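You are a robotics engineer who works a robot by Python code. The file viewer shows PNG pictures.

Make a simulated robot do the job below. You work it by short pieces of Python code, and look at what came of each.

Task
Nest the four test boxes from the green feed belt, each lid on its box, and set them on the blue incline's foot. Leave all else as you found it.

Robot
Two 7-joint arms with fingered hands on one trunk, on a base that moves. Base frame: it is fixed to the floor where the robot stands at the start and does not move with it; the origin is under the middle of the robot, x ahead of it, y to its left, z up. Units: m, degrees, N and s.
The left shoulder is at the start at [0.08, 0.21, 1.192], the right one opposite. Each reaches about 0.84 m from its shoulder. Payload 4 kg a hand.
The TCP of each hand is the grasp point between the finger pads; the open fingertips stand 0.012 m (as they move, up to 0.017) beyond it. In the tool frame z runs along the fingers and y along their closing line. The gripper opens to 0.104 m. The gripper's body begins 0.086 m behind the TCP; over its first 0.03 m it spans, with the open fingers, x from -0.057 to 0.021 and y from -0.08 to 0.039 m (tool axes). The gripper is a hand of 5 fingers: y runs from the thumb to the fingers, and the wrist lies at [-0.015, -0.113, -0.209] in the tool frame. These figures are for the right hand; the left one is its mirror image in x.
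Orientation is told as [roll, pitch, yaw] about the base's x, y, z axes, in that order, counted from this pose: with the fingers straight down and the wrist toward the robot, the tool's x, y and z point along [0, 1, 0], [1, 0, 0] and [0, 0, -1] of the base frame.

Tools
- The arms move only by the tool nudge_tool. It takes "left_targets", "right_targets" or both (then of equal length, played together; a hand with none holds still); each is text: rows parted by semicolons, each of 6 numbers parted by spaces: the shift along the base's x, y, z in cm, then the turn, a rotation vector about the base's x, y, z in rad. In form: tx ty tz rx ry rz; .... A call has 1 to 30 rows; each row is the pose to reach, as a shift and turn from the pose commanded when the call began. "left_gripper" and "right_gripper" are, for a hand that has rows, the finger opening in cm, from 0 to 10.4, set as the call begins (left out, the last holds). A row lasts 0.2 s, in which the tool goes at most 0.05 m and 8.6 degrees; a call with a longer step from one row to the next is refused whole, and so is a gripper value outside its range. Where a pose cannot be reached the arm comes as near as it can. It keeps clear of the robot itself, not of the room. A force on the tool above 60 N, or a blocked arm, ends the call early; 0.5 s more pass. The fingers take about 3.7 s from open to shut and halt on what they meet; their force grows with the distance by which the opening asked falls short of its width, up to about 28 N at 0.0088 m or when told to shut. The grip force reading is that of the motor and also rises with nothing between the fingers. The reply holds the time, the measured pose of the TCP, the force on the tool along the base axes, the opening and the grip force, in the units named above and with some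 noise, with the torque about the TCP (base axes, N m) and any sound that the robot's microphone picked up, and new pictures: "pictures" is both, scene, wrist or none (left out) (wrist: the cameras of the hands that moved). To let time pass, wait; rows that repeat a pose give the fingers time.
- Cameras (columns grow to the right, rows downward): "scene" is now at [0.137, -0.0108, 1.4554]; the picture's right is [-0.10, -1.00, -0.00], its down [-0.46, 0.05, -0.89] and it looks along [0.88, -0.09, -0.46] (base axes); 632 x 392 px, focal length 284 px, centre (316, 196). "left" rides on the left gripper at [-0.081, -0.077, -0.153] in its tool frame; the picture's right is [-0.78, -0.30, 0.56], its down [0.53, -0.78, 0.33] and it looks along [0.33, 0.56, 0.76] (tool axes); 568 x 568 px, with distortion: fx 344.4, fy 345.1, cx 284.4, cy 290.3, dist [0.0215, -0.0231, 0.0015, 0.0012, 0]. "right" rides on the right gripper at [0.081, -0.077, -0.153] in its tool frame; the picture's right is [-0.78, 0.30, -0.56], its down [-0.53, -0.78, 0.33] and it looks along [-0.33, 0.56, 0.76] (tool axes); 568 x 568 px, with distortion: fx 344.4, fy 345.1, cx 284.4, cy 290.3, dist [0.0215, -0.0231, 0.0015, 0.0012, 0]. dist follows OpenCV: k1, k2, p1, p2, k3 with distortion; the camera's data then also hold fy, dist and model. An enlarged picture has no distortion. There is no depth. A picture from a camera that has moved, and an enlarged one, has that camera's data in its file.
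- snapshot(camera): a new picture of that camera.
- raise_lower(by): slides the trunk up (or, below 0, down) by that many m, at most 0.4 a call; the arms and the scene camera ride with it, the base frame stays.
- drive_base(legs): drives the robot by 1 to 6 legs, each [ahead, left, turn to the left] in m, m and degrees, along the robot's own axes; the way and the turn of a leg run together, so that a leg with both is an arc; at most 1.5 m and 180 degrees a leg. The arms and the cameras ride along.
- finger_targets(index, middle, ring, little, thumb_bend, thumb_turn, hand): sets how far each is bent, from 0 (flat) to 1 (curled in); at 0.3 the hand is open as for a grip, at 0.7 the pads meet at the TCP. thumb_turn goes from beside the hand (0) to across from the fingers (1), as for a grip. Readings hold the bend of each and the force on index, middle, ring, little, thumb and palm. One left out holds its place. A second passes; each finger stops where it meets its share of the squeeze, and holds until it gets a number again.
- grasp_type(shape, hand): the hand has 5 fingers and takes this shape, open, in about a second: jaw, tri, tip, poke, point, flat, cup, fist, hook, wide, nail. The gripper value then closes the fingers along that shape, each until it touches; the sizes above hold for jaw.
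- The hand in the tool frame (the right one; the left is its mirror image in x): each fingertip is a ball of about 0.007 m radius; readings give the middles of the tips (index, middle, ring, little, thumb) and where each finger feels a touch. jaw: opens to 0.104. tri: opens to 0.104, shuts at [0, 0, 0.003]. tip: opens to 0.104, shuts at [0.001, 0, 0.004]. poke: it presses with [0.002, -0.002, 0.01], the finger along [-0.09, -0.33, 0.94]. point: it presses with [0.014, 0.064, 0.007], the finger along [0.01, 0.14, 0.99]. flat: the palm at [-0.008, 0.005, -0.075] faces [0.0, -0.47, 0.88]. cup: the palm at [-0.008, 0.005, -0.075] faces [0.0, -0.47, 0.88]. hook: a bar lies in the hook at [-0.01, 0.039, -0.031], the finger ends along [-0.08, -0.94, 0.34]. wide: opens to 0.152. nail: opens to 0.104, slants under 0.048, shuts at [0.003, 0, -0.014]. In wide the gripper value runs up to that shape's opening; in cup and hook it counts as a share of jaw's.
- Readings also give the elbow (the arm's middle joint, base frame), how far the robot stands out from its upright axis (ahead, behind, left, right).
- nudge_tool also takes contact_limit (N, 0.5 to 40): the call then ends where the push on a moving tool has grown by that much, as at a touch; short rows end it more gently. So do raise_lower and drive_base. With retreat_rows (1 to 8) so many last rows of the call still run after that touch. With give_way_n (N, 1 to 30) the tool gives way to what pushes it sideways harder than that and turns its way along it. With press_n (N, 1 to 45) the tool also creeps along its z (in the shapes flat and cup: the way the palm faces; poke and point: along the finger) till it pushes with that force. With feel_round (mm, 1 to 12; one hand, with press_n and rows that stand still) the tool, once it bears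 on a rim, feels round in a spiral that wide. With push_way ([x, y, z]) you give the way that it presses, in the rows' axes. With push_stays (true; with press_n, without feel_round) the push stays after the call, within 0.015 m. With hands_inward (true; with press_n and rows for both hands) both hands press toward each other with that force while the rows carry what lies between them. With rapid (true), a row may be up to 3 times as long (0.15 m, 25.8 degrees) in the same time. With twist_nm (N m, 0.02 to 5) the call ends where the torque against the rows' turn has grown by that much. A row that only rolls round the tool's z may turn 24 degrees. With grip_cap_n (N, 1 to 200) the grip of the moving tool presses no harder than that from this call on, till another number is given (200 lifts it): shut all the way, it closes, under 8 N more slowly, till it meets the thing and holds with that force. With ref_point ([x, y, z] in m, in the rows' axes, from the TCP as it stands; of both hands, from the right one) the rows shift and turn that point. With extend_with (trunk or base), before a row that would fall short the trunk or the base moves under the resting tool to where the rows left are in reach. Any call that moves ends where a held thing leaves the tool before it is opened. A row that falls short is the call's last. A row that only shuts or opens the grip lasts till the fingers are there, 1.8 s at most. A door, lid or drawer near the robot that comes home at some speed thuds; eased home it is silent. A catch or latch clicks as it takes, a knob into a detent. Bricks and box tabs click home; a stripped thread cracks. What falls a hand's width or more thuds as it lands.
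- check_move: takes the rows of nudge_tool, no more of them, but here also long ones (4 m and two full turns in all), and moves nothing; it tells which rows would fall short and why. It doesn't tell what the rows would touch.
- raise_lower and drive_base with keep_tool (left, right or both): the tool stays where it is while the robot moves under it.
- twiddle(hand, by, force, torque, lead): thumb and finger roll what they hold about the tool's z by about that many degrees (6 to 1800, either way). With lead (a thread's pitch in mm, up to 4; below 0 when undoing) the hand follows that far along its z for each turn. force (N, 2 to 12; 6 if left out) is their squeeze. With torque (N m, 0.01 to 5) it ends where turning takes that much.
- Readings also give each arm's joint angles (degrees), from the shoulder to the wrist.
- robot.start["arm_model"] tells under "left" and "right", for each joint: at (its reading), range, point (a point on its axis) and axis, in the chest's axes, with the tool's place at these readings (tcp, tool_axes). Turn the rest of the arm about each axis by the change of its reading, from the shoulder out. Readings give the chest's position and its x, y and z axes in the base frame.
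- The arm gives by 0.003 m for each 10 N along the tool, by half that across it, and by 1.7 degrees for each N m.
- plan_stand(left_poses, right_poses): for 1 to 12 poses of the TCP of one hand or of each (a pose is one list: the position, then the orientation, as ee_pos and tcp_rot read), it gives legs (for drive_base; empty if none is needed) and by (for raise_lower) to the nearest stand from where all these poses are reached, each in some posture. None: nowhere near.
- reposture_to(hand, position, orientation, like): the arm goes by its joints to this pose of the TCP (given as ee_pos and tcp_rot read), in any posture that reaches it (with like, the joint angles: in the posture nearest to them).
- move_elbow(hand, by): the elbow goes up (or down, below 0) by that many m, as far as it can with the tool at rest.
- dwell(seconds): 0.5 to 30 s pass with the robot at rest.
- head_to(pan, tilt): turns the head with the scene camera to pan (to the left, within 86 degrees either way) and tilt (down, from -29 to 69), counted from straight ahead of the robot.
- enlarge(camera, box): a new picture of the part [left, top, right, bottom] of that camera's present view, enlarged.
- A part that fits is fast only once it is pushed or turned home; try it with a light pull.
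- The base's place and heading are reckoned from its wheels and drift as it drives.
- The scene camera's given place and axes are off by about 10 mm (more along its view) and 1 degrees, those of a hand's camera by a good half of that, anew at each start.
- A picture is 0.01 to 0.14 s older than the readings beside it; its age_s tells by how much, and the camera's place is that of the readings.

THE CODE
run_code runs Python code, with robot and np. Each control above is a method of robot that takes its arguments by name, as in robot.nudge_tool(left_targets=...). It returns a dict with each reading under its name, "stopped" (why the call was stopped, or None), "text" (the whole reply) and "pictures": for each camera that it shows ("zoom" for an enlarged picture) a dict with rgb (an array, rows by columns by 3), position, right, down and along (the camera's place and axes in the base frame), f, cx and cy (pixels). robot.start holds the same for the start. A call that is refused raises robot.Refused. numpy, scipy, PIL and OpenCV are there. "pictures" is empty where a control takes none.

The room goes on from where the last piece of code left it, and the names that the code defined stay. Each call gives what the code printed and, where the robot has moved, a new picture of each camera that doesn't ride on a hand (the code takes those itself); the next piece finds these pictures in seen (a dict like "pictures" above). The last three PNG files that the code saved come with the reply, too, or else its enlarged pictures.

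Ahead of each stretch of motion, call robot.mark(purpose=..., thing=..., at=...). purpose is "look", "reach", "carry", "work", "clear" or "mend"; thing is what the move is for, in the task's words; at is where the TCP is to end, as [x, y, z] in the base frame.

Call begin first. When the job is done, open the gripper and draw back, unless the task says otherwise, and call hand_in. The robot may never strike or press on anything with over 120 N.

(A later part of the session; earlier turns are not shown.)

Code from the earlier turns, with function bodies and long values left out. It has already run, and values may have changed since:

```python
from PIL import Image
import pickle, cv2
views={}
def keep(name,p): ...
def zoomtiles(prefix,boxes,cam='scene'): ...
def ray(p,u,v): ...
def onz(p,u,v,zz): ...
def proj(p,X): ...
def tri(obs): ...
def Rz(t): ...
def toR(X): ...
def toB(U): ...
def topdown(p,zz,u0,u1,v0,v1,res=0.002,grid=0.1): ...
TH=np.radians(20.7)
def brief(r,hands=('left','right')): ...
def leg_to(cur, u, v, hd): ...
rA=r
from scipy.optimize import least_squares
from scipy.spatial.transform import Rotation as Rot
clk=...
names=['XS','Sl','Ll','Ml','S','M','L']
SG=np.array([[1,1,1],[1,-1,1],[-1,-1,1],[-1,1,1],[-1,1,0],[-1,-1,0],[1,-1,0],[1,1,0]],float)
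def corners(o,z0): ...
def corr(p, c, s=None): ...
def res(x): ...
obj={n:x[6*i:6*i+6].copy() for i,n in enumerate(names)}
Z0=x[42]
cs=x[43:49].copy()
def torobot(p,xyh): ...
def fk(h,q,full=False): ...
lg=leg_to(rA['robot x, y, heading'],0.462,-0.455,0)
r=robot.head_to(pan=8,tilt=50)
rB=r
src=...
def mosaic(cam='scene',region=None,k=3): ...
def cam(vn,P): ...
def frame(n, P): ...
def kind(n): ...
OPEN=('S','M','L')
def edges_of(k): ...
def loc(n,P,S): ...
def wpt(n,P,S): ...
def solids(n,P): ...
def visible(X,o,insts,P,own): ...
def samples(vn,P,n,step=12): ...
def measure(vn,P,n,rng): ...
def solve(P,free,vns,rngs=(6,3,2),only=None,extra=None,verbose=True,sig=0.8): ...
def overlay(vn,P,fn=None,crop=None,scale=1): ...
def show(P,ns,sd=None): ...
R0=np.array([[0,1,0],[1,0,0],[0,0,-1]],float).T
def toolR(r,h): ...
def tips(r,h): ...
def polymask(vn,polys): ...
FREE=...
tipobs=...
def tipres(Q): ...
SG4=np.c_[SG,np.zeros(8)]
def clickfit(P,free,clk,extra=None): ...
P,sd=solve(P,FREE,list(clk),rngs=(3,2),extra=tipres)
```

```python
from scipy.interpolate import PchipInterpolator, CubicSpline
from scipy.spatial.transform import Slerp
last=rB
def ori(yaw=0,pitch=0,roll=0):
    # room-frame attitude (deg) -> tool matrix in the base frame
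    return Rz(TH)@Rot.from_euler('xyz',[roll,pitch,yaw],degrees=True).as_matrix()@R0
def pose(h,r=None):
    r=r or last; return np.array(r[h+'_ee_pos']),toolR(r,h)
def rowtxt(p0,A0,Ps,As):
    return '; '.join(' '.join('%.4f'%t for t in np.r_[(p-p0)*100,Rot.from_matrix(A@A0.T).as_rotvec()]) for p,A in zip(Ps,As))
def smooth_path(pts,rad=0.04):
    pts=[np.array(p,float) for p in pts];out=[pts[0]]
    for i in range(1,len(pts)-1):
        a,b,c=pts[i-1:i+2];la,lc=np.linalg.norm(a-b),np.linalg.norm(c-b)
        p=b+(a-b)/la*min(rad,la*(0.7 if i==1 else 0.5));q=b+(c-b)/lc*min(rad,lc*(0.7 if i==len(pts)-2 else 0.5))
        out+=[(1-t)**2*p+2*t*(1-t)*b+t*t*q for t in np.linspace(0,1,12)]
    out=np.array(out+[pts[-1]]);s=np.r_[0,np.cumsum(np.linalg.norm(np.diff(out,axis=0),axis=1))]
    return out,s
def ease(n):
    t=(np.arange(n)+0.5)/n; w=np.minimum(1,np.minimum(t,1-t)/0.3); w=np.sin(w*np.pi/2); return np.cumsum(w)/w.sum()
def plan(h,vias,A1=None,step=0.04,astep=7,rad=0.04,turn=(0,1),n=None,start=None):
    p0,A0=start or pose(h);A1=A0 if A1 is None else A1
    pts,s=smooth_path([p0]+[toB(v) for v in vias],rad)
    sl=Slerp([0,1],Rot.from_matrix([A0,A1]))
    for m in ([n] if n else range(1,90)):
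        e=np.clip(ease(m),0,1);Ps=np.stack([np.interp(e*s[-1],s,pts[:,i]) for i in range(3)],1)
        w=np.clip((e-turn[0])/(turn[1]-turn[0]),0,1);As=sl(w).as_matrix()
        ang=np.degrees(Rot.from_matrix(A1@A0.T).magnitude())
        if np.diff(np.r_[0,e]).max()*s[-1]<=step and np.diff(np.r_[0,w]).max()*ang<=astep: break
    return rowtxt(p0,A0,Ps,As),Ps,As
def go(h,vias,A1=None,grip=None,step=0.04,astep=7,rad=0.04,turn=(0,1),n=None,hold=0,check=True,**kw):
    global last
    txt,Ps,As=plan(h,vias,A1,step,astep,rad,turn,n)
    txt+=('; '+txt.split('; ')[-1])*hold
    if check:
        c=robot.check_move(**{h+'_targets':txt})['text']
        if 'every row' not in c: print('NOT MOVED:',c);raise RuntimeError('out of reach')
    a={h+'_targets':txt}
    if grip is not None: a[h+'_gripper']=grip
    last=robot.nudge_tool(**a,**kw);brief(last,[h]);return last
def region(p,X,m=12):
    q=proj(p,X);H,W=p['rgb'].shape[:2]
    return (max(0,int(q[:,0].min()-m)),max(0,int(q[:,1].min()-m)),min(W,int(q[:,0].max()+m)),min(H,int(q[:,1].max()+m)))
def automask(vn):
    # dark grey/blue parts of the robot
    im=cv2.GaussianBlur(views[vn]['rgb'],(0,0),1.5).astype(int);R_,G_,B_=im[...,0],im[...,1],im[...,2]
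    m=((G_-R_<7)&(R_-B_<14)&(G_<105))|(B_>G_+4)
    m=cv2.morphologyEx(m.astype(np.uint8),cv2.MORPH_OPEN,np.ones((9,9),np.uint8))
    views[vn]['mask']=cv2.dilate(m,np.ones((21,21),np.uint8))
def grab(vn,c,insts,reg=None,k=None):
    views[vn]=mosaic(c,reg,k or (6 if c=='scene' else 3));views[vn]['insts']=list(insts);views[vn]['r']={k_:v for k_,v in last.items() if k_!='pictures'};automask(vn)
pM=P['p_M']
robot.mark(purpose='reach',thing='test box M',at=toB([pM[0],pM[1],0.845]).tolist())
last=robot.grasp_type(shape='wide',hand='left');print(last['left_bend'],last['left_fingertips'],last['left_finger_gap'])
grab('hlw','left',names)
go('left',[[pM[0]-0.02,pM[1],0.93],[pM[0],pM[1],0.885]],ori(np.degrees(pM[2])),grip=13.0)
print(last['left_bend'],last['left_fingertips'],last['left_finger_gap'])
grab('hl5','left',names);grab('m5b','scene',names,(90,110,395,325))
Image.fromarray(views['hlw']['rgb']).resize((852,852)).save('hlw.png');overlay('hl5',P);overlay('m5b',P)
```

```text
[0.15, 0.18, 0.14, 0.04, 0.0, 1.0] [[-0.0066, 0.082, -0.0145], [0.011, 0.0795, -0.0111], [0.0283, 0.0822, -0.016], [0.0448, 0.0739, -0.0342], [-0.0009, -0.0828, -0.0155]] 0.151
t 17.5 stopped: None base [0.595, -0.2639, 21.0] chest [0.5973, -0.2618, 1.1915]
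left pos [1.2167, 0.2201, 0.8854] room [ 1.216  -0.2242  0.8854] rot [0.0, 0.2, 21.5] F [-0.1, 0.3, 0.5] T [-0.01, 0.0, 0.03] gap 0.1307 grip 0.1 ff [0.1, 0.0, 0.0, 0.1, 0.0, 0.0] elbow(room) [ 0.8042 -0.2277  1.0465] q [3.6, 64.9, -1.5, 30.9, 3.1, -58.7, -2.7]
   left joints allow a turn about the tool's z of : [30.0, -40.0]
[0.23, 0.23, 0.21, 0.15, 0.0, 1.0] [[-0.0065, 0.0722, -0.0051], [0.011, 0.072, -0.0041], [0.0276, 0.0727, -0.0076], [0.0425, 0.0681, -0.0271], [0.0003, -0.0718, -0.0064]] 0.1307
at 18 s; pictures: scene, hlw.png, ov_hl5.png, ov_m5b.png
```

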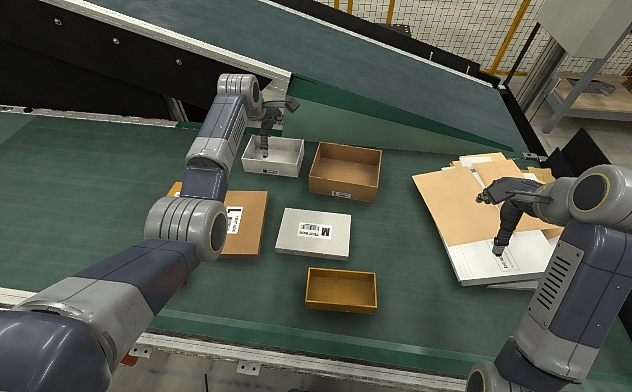

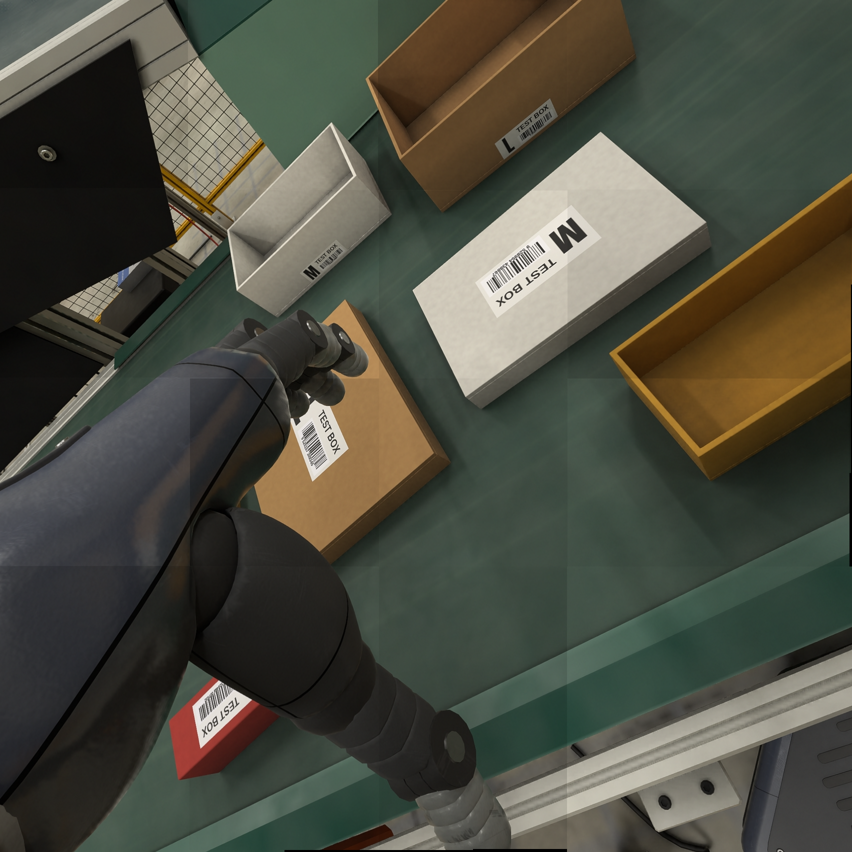

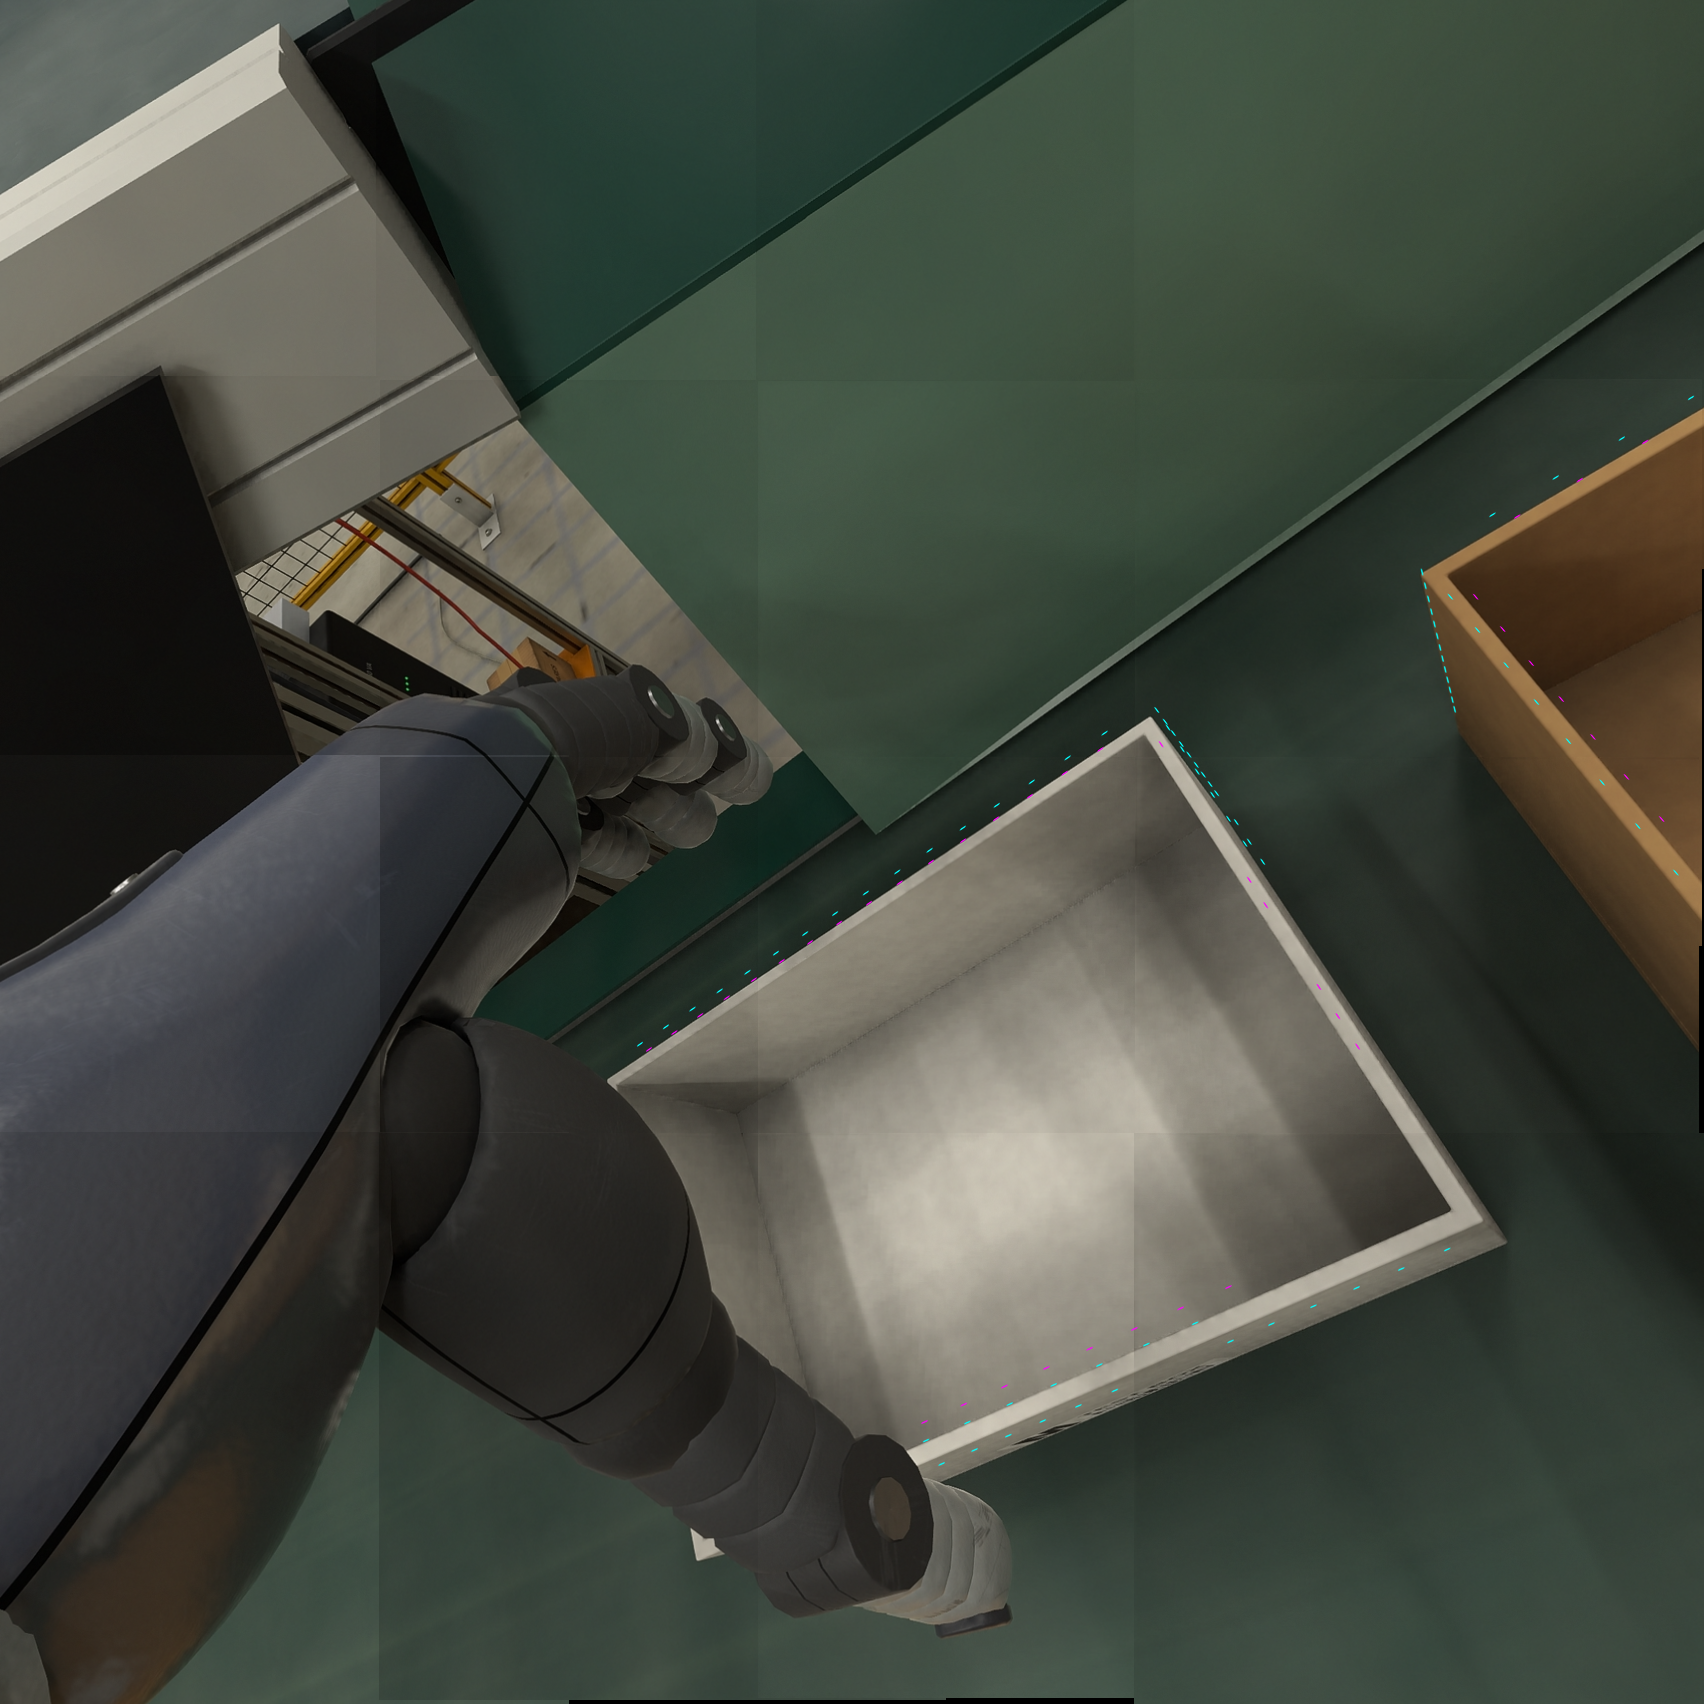

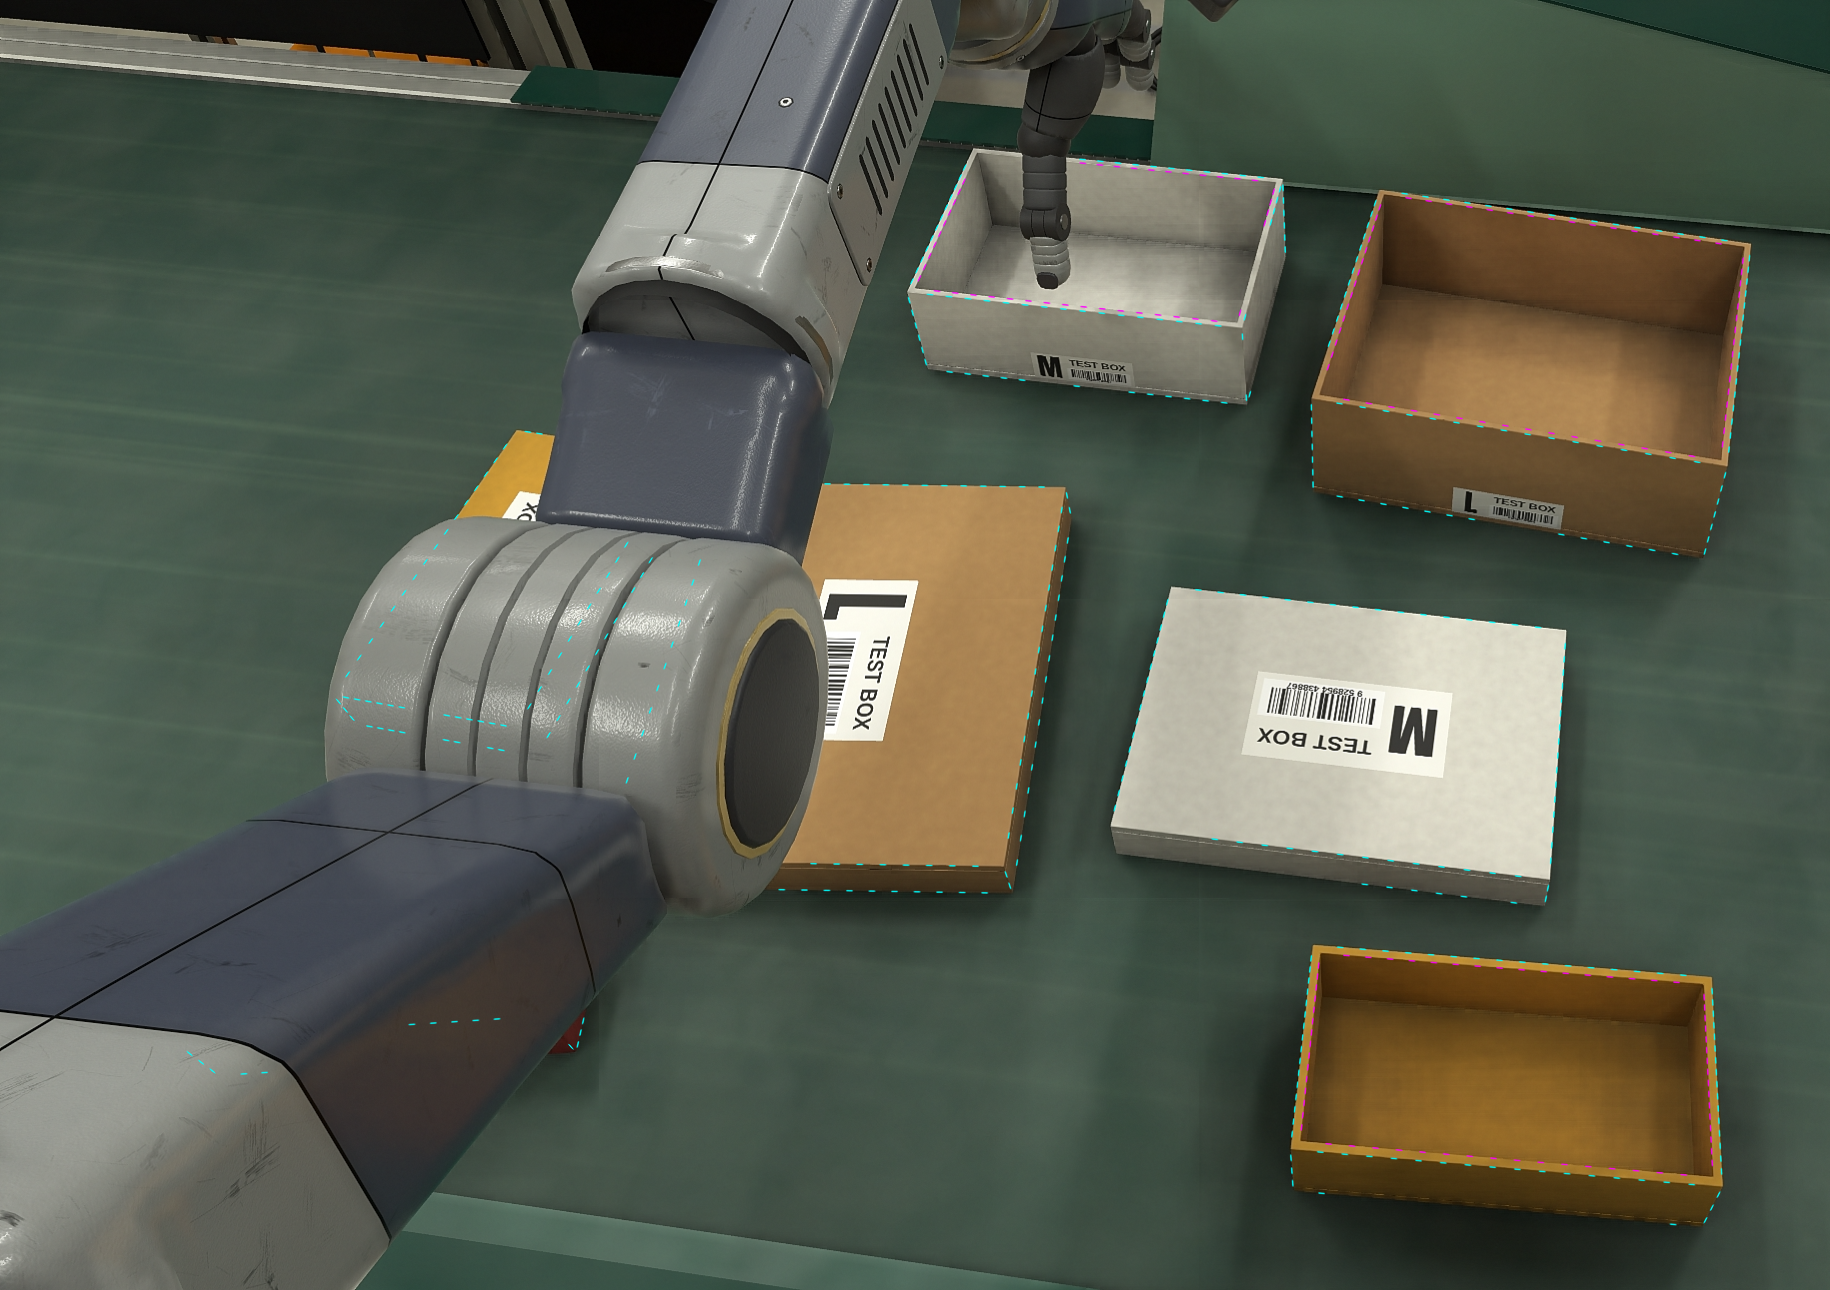

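```python
PALM=np.array([(0,940),(170,835),(400,675),(540,690),(600,800),(595,930),(500,1010),(600,1040),(700,1150),(740,1300),(600,1480),(400,1330),(300,1560),(190,1704),(0,1704)],float)
def automask(vn):
    v=views[vn];r=v['r'];p=cam(vn,P);m=np.zeros(v['rgb'].shape[:2],np.uint8)
    def cap(a,b,ra,rb=None):
        rb=ra if rb is None else rb
        for t in np.linspace(0,1,25):
            X=a*(1-t)+b*t;d=X-p['position'];D=np.linalg.norm(d);rr=ra*(1-t)+rb*t
            e1=np.cross(d,p['down']);e1/=np.linalg.norm(e1);e2=np.cross(d/D,e1);an=np.linspace(0,6.28,14)[:,None]
            C=X+rr*(np.cos(an)*e1+np.sin(an)*e2)
            if ((C-p['position'])@p['along']).min()<0.02: continue
            cv2.fillConvexPoly(m,proj(p,C).astype(np.int32),1)
    for h,sx in (('left',-1),('right',1)):
        p0,A=pose(h,r);T=lambda x:A@(np.array(x)*[sx,1,1])+p0;tp=tips(r,h)
        for i,x in enumerate([0.011,-0.009,-0.028,-0.047]):
            b=T([x,0.027,-0.072]);mid=(b+tp[i])/2+A[:,1]*0.008;cap(b,mid,0.013);cap(mid,tp[i],0.013,0.0105)
        cap(T([0,-0.03,-0.075]),tp[4],0.018,0.012)
        if v['cam']==h:
            q=(PALM-[853.2,870.9])*[-sx,1]/1033.2*v['f']+[v['cx'],v['cy']];cv2.fillPoly(m,[q.astype(np.int32)],1)
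        else:
            w=T([-0.015,-0.113,-0.209]);el=np.array(r[h+'_elbow']);sh=np.array(r['chest position'])+np.array([0.078,-0.21*sx,0])@np.array(r['chest axes'])
            cap(sh,el,0.062);cap(el,w,0.062,0.05);cap(w,T([-0.017,0.0,-0.09]),0.047);cap(T([0.081,-0.08,-0.16]),T([0.081,-0.08,-0.16]),0.03);cap(T([0.081,-0.08,-0.16]),T([0,-0.08,-0.17]),0.013)
    v['mask']=m
for vn in ('hl5','m5b','hlw'): automask(vn)
views['hlw']['skip']=['Sl'];views['m5b']['skip']=['Sl','XS']
clk['hl5']={'M':[(607,1081),(1151,716),(1483,1219),(697,1560),None,(1507,1242)],'L':[(1422,576)]}
for vn in ('hl5','m5b'): FREE['v_'+vn]=(0,[0.0007]*3+[0.0004]*3)
tipobs.append(('hl5',tips(last,'left')[[0,1,2,4]],[(738,770),(681,815),(615,845),(958,1562)]))
F2=dict(FREE);F2.pop('wall')
P=clickfit(P,F2,clk,tipres)
CAL=list(clk)+['m5b']
P,sd=solve(P,FREE,CAL,rngs=(4,2),extra=tipres)
show(P,names,sd)
for k in P:
    if k[:2] not in('p_','d_'): print(k,P[k]*1000,sd[k]*1000)
print(tipres(P))
print('thumb in scene',proj(cam('m5b',P),tips(last,'left')))
overlay('hl5',P)
```

```text
rms 0.6798139249380959
m3b {'XS': (70, 0.08), 'Sl': (77, 0.05), 'Ll': (99, 0.05), 'Ml': (62, 0.06), 'S': (127, 0.07), 'M': (125, 0.08), 'L': (124, 0.08)}
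m0b {'XS': (74, 0.07), 'Sl': (84, 0.06), 'Ll': (100, 0.04), 'Ml': (78, 0.03), 'S': (127, 0.03), 'M': (125, 0.12), 'L': (139, 0.08)}
m4b {'Sl': (96, 0.02), 'Ll': (59, 0.05), 'Ml': (84, 0.04), 'S': (149, 0.05), 'M': (155, 0.06), 'L': (156, 0.04)}
hl4 {'XS': (45, 0.18), 'Ll': (63, 0.06), 'Ml': (87, 0.05), 'S': (112, 0.07), 'M': (151, 0.09), 'L': (108, 0.07)}
hr4 {'L': (92, 0.11)}
hl5 {'M': (124, 0.17), 'L': (43, 0.06)}
m5b {'Ll': (60, 0.07), 'Ml': (84, 0.06), 'S': (149, 0.06), 'M': (111, 0.06), 'L': (153, 0.03)}
XS uv [ 0.81   -0.0645] yaw 13.27 dims [ 41.8 125.8  32.1] zbot 0.7989 tilt [0. 0.] ('sd', array([0.57, 0.7 , 1.7 ]))
Sl uv [ 0.9942 -0.0205] yaw -1.69 dims [148.6  80.4  21.6] zbot 0.7989 tilt [0. 0.] ('sd', array([0.63, 0.69, 1.33]))
Ll uv [ 0.9732 -0.179 ] yaw 8.43 dims [188.6 152.4  21.5] zbot 0.7989 tilt [0. 0.] ('sd', array([0.55, 0.58, 1.02]))
Ml uv [ 0.975  -0.3861] yaw 1.68 dims [116.5 168.6  21.5] zbot 0.7989 tilt [0. 0.] ('sd', array([0.52, 0.49, 1.03]))
S uv [ 0.8395 -0.4633] yaw 4.43 dims [ 72.  140.1  40.5] zbot 0.7989 tilt [0. 0.] ('sd', array([0.47, 0.52, 0.97]))
M uv [ 1.2133 -0.2247] yaw 0.87 dims [108.1 160.1  51.6] zbot 0.7989 tilt [0. 0.] ('sd', array([0.67, 0.55, 1.01]))
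L uv [ 1.1784 -0.4409] yaw -3.13 dims [144.2 180.2  62.6] zbot 0.7989 tilt [0. 0.] ('sd', array([0.63, 0.47, 0.95]))
z0 [798.9123] [0.8323]
wall [2.8707] [0.0157]
cam_scene [ -1.4851  -6.4927 -15.7914   6.6714  -8.0306  29.3873] [0.5624 0.8413 0.6987 0.7362 0.5807 0.9007]
cam_left [ 3.4409  3.4622 -2.0637  3.1354 -3.4018  0.8332] [0.8465 0.7099 0.8619 0.4744 0.4733 0.8873]
cam_right [ -2.7487 -12.1207  -4.7525  -0.3125  -0.7081  10.9666] [1.3977 1.8015 1.4719 0.7453 0.6271 0.8218]
st_0 [-0.1567 -8.2741 11.5442] [0.9175 0.8668 0.9484]
st_3 [4.7811 0.0411 4.988 ] [0.7493 0.6959 0.9032]
v_m3b [ 0.0326 -0.0076 -0.0552  0.0055 -0.1062 -0.0569] [0.4048 0.621  0.5318 0.3994 0.3289 0.3662]
v_m0b [ 0.0294 -0.0723  0.0542  0.0132 -0.0419 -0.0205] [0.4374 0.6606 0.5426 0.3997 0.3339 0.3831]
v_m4b [-0.0647  0.0763 -0.0259 -0.0477  0.0523  0.0512] [0.4264 0.4983 0.4416 0.3117 0.2872 0.2802]
v_hl4 [-0.3917  0.1868 -0.8399 -0.0631  0.3351  0.0263] [0.6116 0.5983 0.57   0.3333 0.3439 0.34  ]
v_hr4 [-0.0275 -0.1212 -0.0475 -0.0031 -0.0071  0.0274] [0.6966 0.6967 0.6966 0.3981 0.398  0.3995]
v_hl5 [ 0.426  -0.1522  0.8192  0.0943 -0.369  -0.0243] [0.6137 0.5999 0.5711 0.3331 0.3436 0.3402]
v_m5b [-0.0019 -0.0184 -0.0269  0.0456  0.0759  0.0471] [0.4394 0.509  0.457  0.3118 0.2945 0.283 ]
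[-0.0623  0.7659 -0.1608 -0.2575  0.5323 -0.6439 -0.7463 -0.1866 -0.4613  0.9341  0.5904  0.2543 -0.4451  1.2393  1.1602 -0.7028  0.0179 -0.5262  0.1294
  0.0802  0.1735  0.6795 -1.8717 -0.3614]
thumb in scene [[1140.6269   74.207 ]
 [1106.2586   72.8759]
 [1073.1812   63.0076]
 [1036.0324   31.8576]
 [1051.0278  264.0601]]
at 18 s; pictures: ov_hl5.png
```

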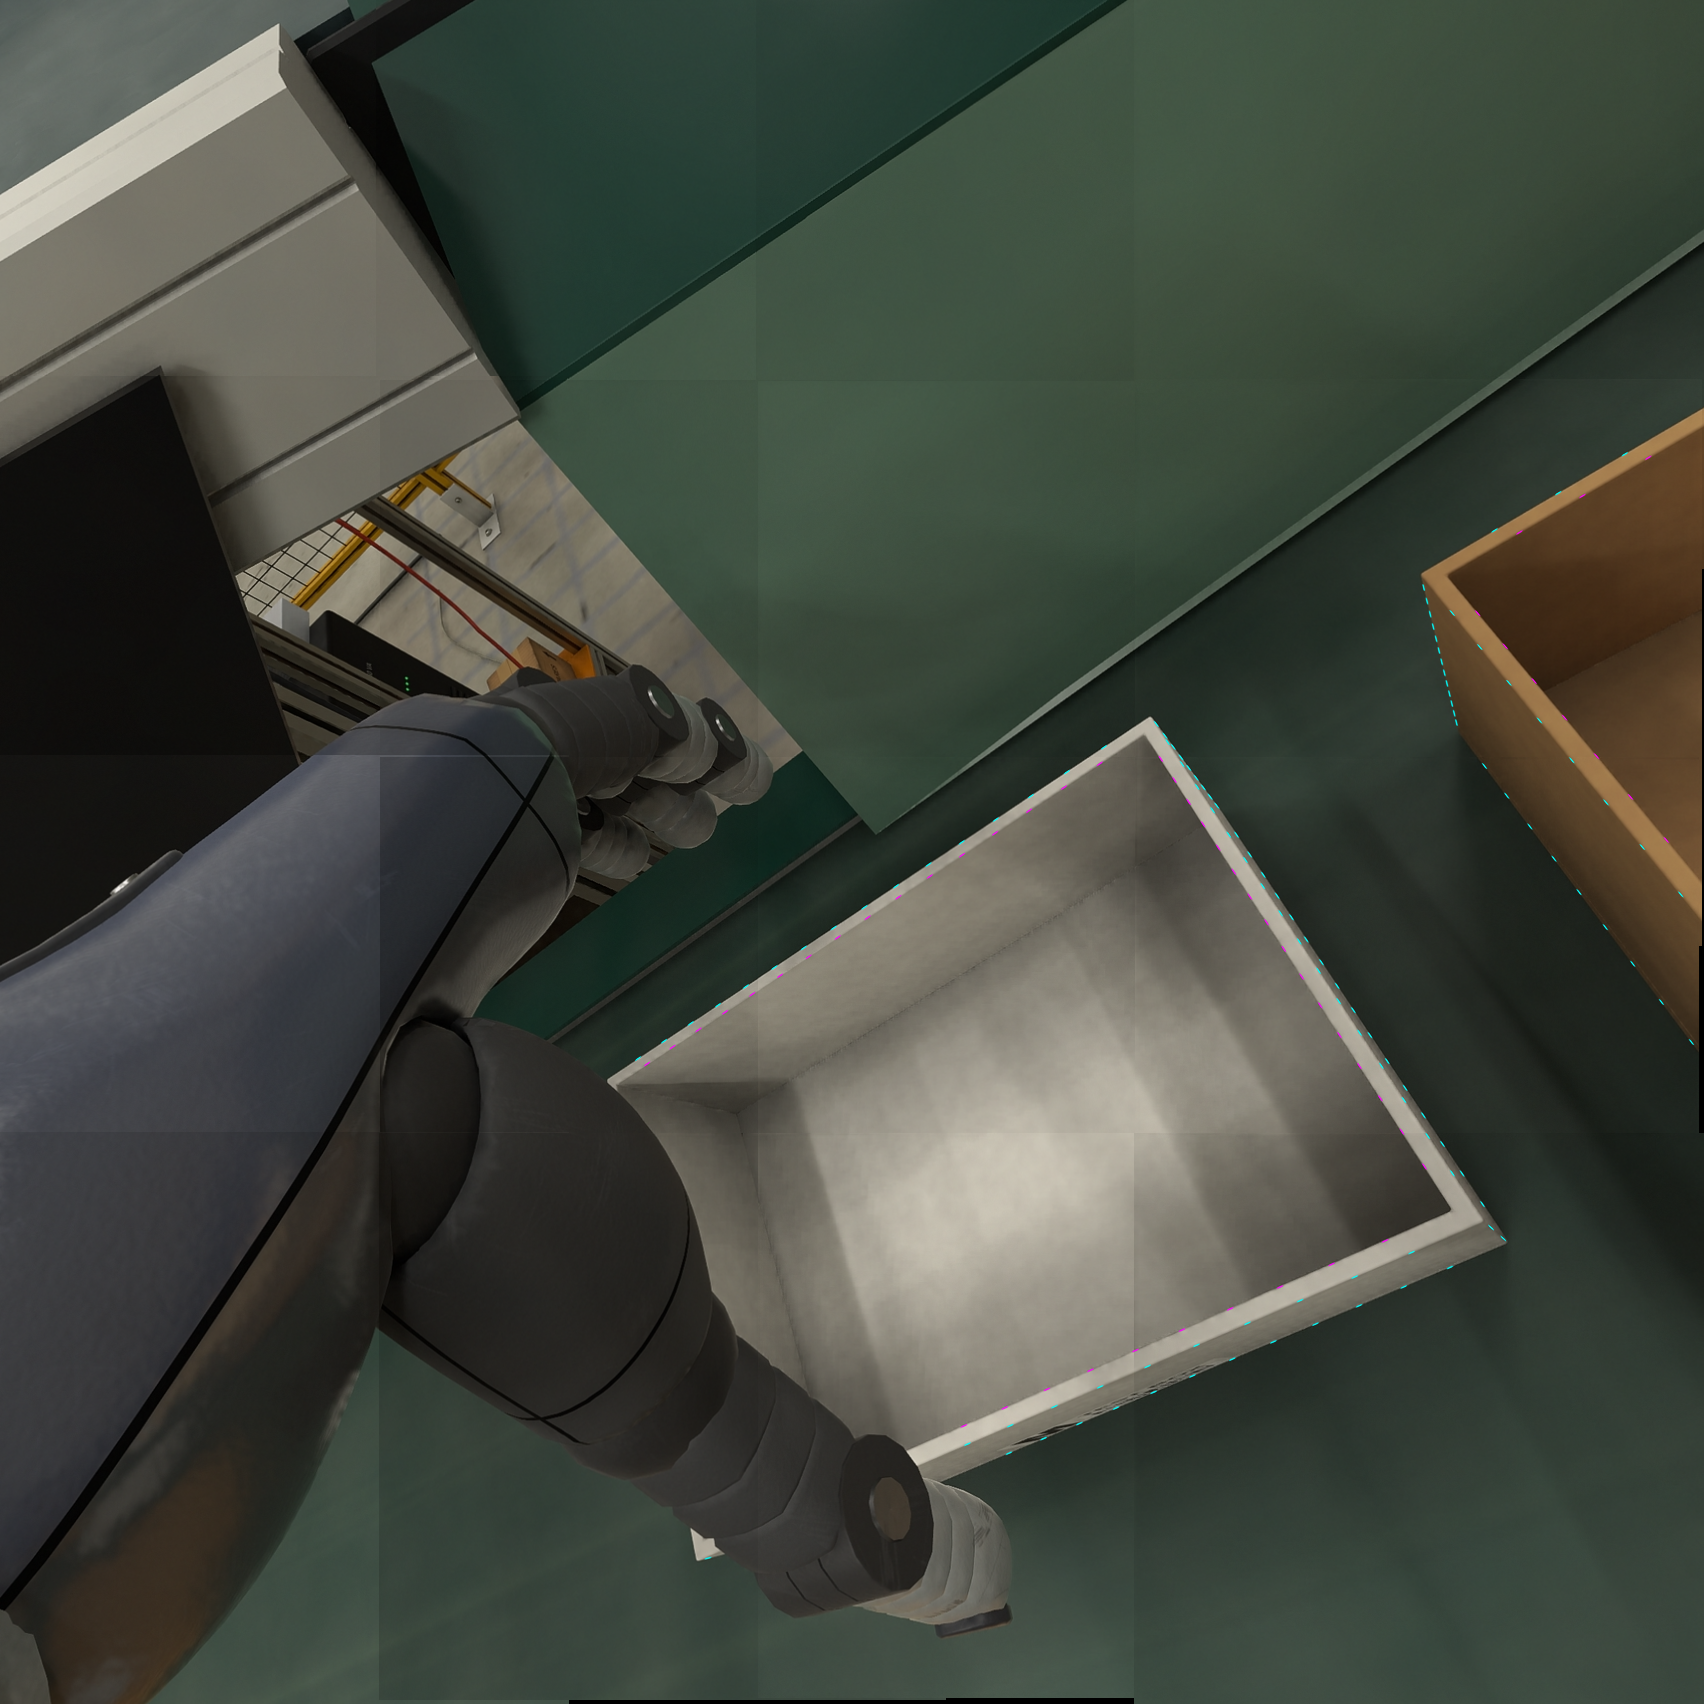

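```python
def intool(vn,r,h,px,x=0):
    p0,A=pose(h,r);o,d=ray(cam(vn,P),*px);o=A.T@(o-p0);d=A.T@d;return o+d*(x-o[0])/d[0]
print(intool('hl4',rB,'left',(917,1391),-0.009),intool('hl5',last,'left',(889,1508),-0.009),intool('hlw',rB,'left',(908,1492),-0.01))
for px in [(773,803),(709,779)]: print(intool('hl4',rB,'left',px,-0.016))
def top(n): return P['z0'][0]+P.get('e_'+n,[0])[0]+P['d_'+kind(n)][2]
def at(n,du=0,dv=0,z=None):
    po=P['p_'+n];w=Rz(po[2])@[du,dv,0];return np.array([po[0]+w[0],po[1]+w[1],top(n) if z is None else z])
def yaw(n): return float(np.degrees(P['p_'+n][2]))
def grip(h,val,n=1,**kw):
    global last
    last=robot.nudge_tool(**{h+'_targets':'; '.join(['0 0 0 0 0 0']*n),h+'_gripper':val},**kw);brief(last,[h]);print(last[h+'_fingertips']);return last
g=at('M',0,-0.002,top('M')-0.004)
go('left',[g],ori(yaw('M')),grip=12.0,step=0.015)
grip('left',9.8,n=4,grip_cap_n=9)
grab('hl6','left',names);overlay('hl6',P)
```

```text
[-0.009  -0.054  -0.0169] [-0.009  -0.0657 -0.03  ] [-0.01  -0.065 -0.028]
[-0.016   0.0487 -0.0147]
[-0.016   0.0439 -0.0346]
t 18.8 stopped: None base [0.595, -0.2639, 21.0] chest [0.5972, -0.2618, 1.1915]
left pos [1.2164, 0.2168, 0.8446] room [ 1.2145 -0.2272  0.8446] rot [0.0, -0.3, 21.5] F [0.2, 0.1, 1.0] T [0.03, 0.01, 0.02] gap 0.1203 grip 0.0 ff [0.0, 0.0, 0.0, 0.1, 0.0, 0.0] elbow(room) [ 0.7937 -0.229   1.0346] q [3.3, 62.2, -1.5, 28.0, 3.0, -52.9, -2.7]
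   left joints allow a turn about the tool's z of : [20.0, -40.0]
t 20.4 stopped: None base [0.595, -0.2639, 21.0] chest [0.5971, -0.262, 1.1915]
left pos [1.2153, 0.2167, 0.8469] room [ 1.2134 -0.2269  0.8469] rot [0.0, -0.2, 21.5] F [0.6, 0.0, 2.2] T [-0.03, 0.07, -0.02] gap 0.1073 grip 9.1 ff [4.2, 1.6, 2.1, 0.0, 8.4, 0.0] elbow(room) [ 0.7988 -0.2283  1.0354] q [3.3, 62.5, -1.5, 27.8, 3.0, -53.0, -2.7]
   left_mean force : [-0.13, -0.04, 0.7]
   left_touch : [[-0.0075, 0.0537, -0.0068], [0.0117, 0.0542, 0.0027], [0.0282, 0.054, -0.0002], None, [0.0005, -0.0518, -0.006]]
   right_mean force : [-0.01, -0.12, -0.1]
   left joints allow a turn about the tool's z of : [20.0, -40.0]
[[-0.0057, 0.0602, 0.0012], [0.0106, 0.0599, 0.0023], [0.0283, 0.0591, 0.0005], [0.0429, 0.0546, -0.0177], [0.0, -0.0602, 0.0006]]
at 20 s; pictures: scene, ov_hl6.png
```

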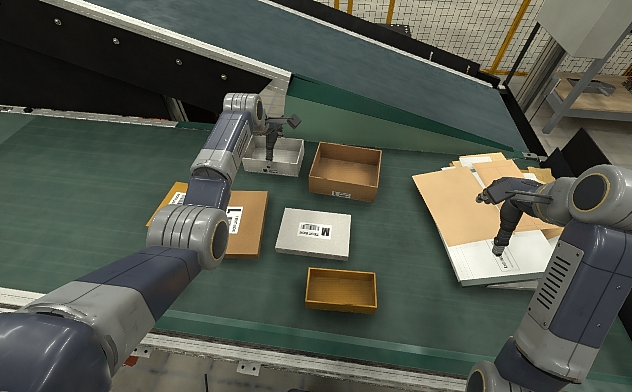

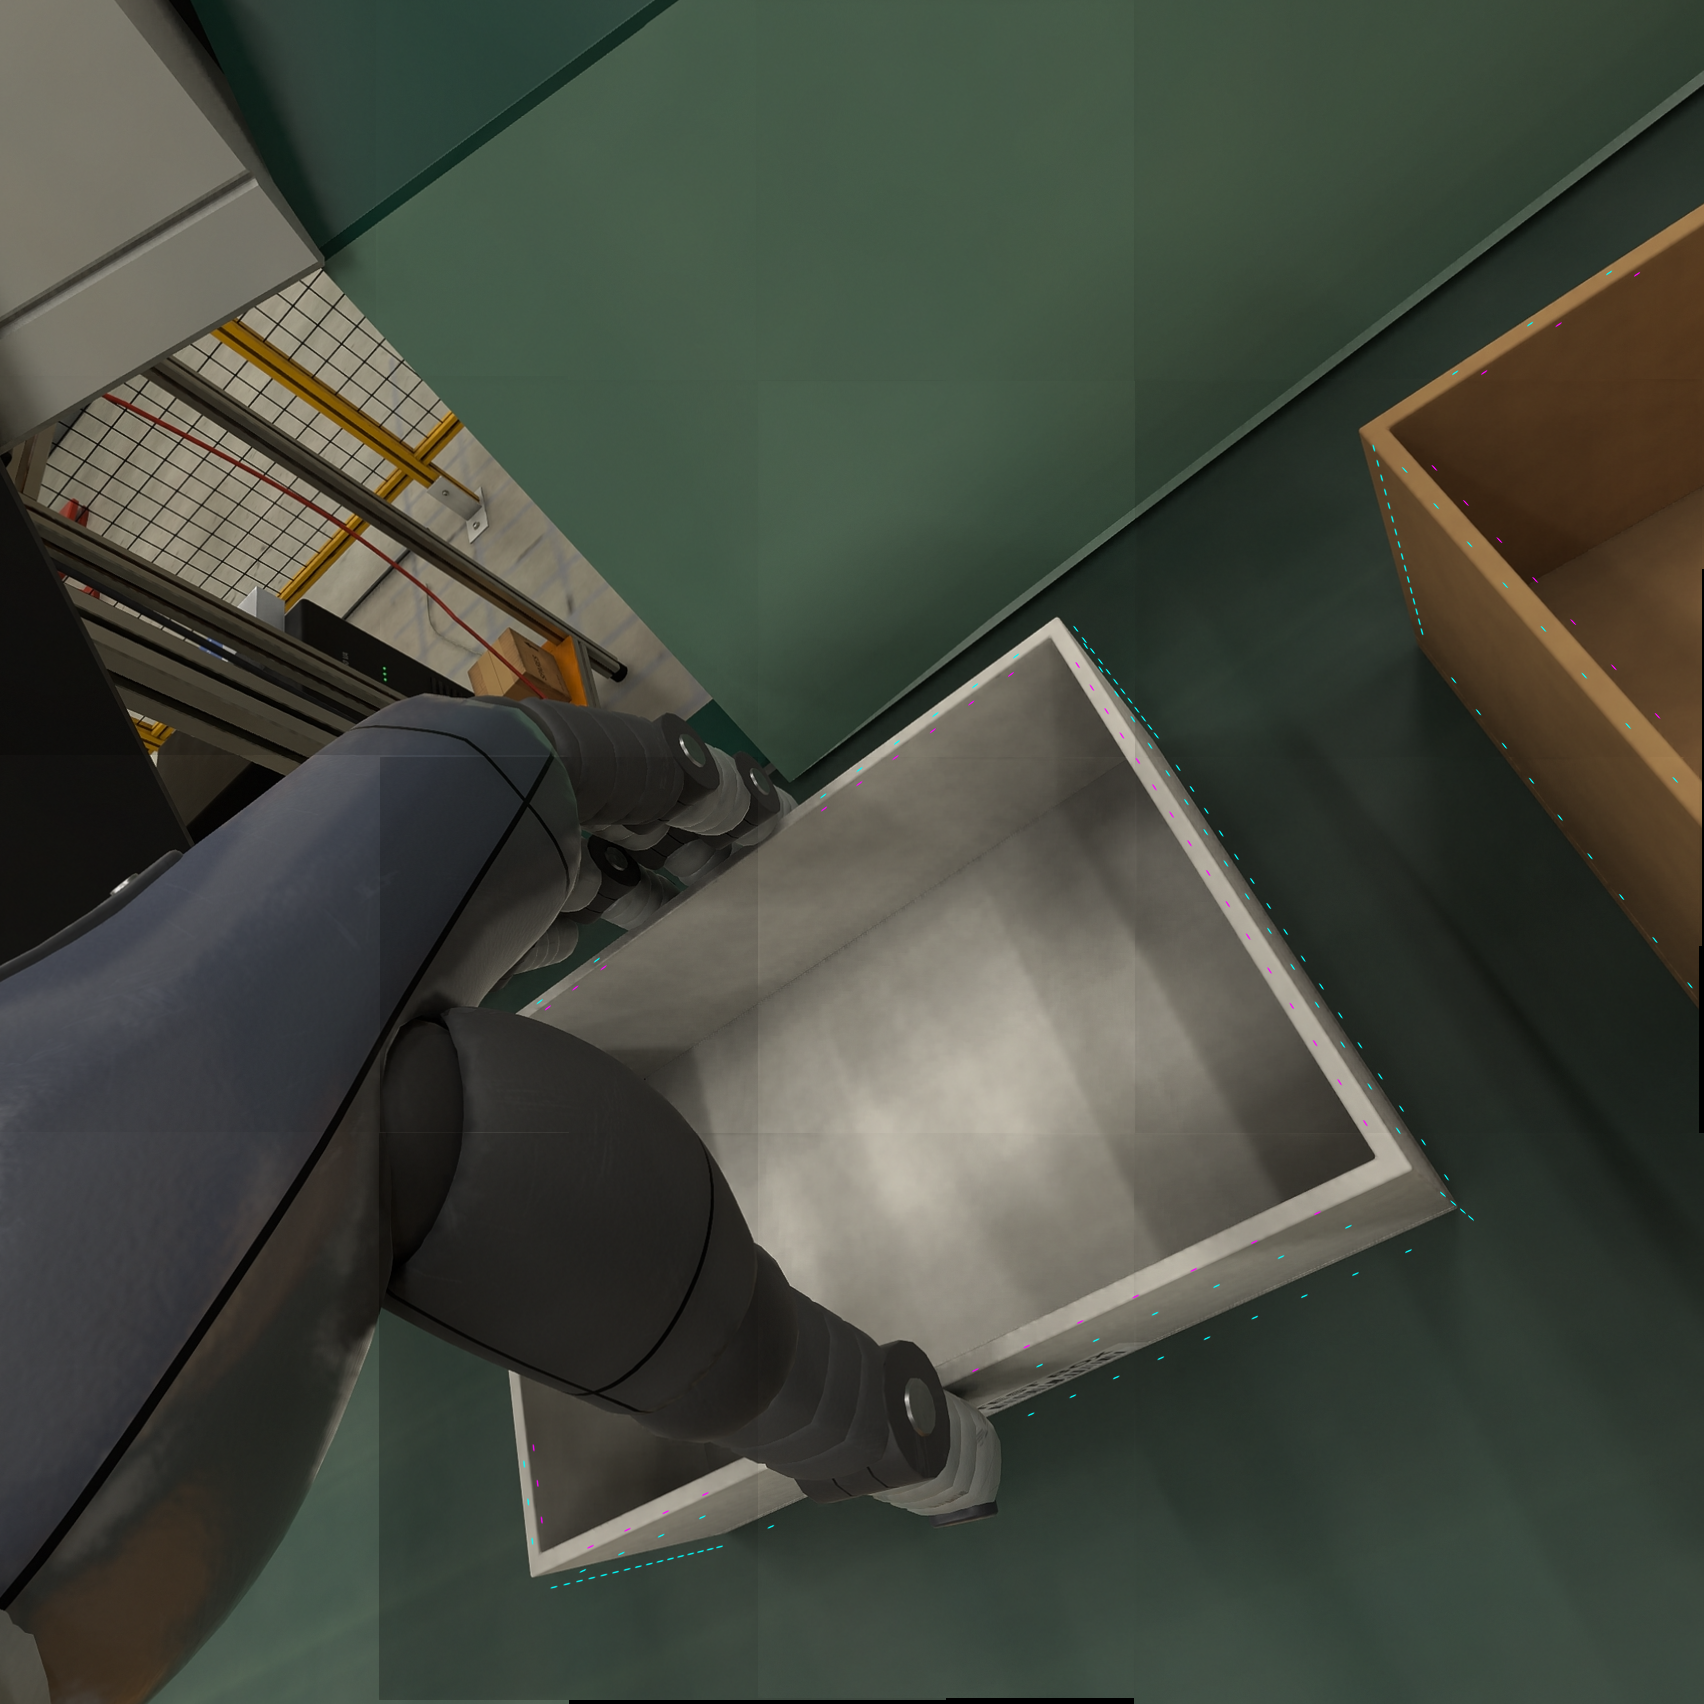

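```python
HV=(0,[0.005]*3+[0.002]*3);SV=(0,[0.002]*3+[0.001]*3)
def truepose(vn,P):
    v=views[vn];h=v['cam'];p0,A=pose(h,v['r'])
    a=corr(v,P['cam_'+h]);b=cam(vn,P);ax=lambda p:np.stack([p['right'],p['down'],p['along']],1)
    R=ax(b)@ax(a).T;return R@(p0-a['position'])+b['position'],R@A
def setframe(n,R,c):
    Rr=Rz(-TH)@R;zz=Rr[:,2];ax=np.cross([0,0,1],zz);s=np.linalg.norm(ax);rv=ax/max(s,1e-12)*np.arcsin(min(s,1))
    Y=Rot.from_rotvec(rv).as_matrix().T@Rr;cr=toR(c)
    P['p_'+n]=np.array([cr[0],cr[1],np.arctan2(Y[1,0],Y[0,0])]);P['e_'+n]=np.array([cr[2]-P['z0'][0],rv[0],rv[1]])
def inhand(n,vn):
    p0,A=truepose(vn,P);R,c=frame(n,P);return A.T@R,A.T@(c-p0)
def predict(n,ih,h='left'):
    p0,A=pose(h);setframe(n,A@ih[0],A@ih[1]+p0)
def toolfor(ih,u,v,yw,zbot):
    R=Rz(TH+np.radians(yw));A=R@ih[0].T;return toR(toB([u,v,zbot])-A@ih[1]),A
def rep(vn):
    p,A=truepose(vn,P);p0,A0=pose(views[vn]['cam'],views[vn]['r']);print(vn,'true-read (mm)',toR(p-p0)*1000,'deg',np.degrees(toR(Rot.from_matrix(A@A0.T).as_rotvec())))
grab('m6b','scene',['L','Ml','S','M@h'],(230,110,395,325))
views['hl6']['insts']=['L','M@h']
P['p_M@h']=P['p_M'].copy();P['e_M@h']=np.zeros(3)
P,sd=solve(P,{'v_hl6':HV,'v_m6b':SV,'p_M@h':(None,[0.002,0.002,0.02])},['hl6','m6b'],rngs=(25,12,4,2))
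show(P,['M','M@h'],sd);rep('hl6')
ih=inhand('M@h','hl6');print(ih)
overlay('hl6',P)
```

```text
hl6 {'L': (48, 0.32), 'M@h': (125, 0.18)}
m6b {'L': (154, 0.12), 'Ml': (84, 0.07), 'S': (149, 0.06), 'M@h': (86, 0.44)}
M uv [ 1.2133 -0.2247] yaw 0.87 dims [108.1 160.1  51.6] zbot 0.7989 tilt [0. 0.] ('sd', array([1213.35, -224.69,   15.15]))
M@h uv [ 1.2148 -0.2243] yaw 0.93 dims [108.1 160.1  51.6] zbot 0.7989 tilt [0. 0.] ('sd', array([0.14, 0.04, 0.79]))
hl6 true-read (mm) [-1.1503 -0.847   0.8908] deg [ 0.1699 -0.2146 -0.1256]
(array([[ 0.0044,  1.    ,  0.0029],
       [ 1.    , -0.0044,  0.0073],
       [ 0.0073,  0.0029, -1.    ]]), array([0.0032, 0.0022, 0.0489]))
at 20 s; pictures: ov_hl6.png
```

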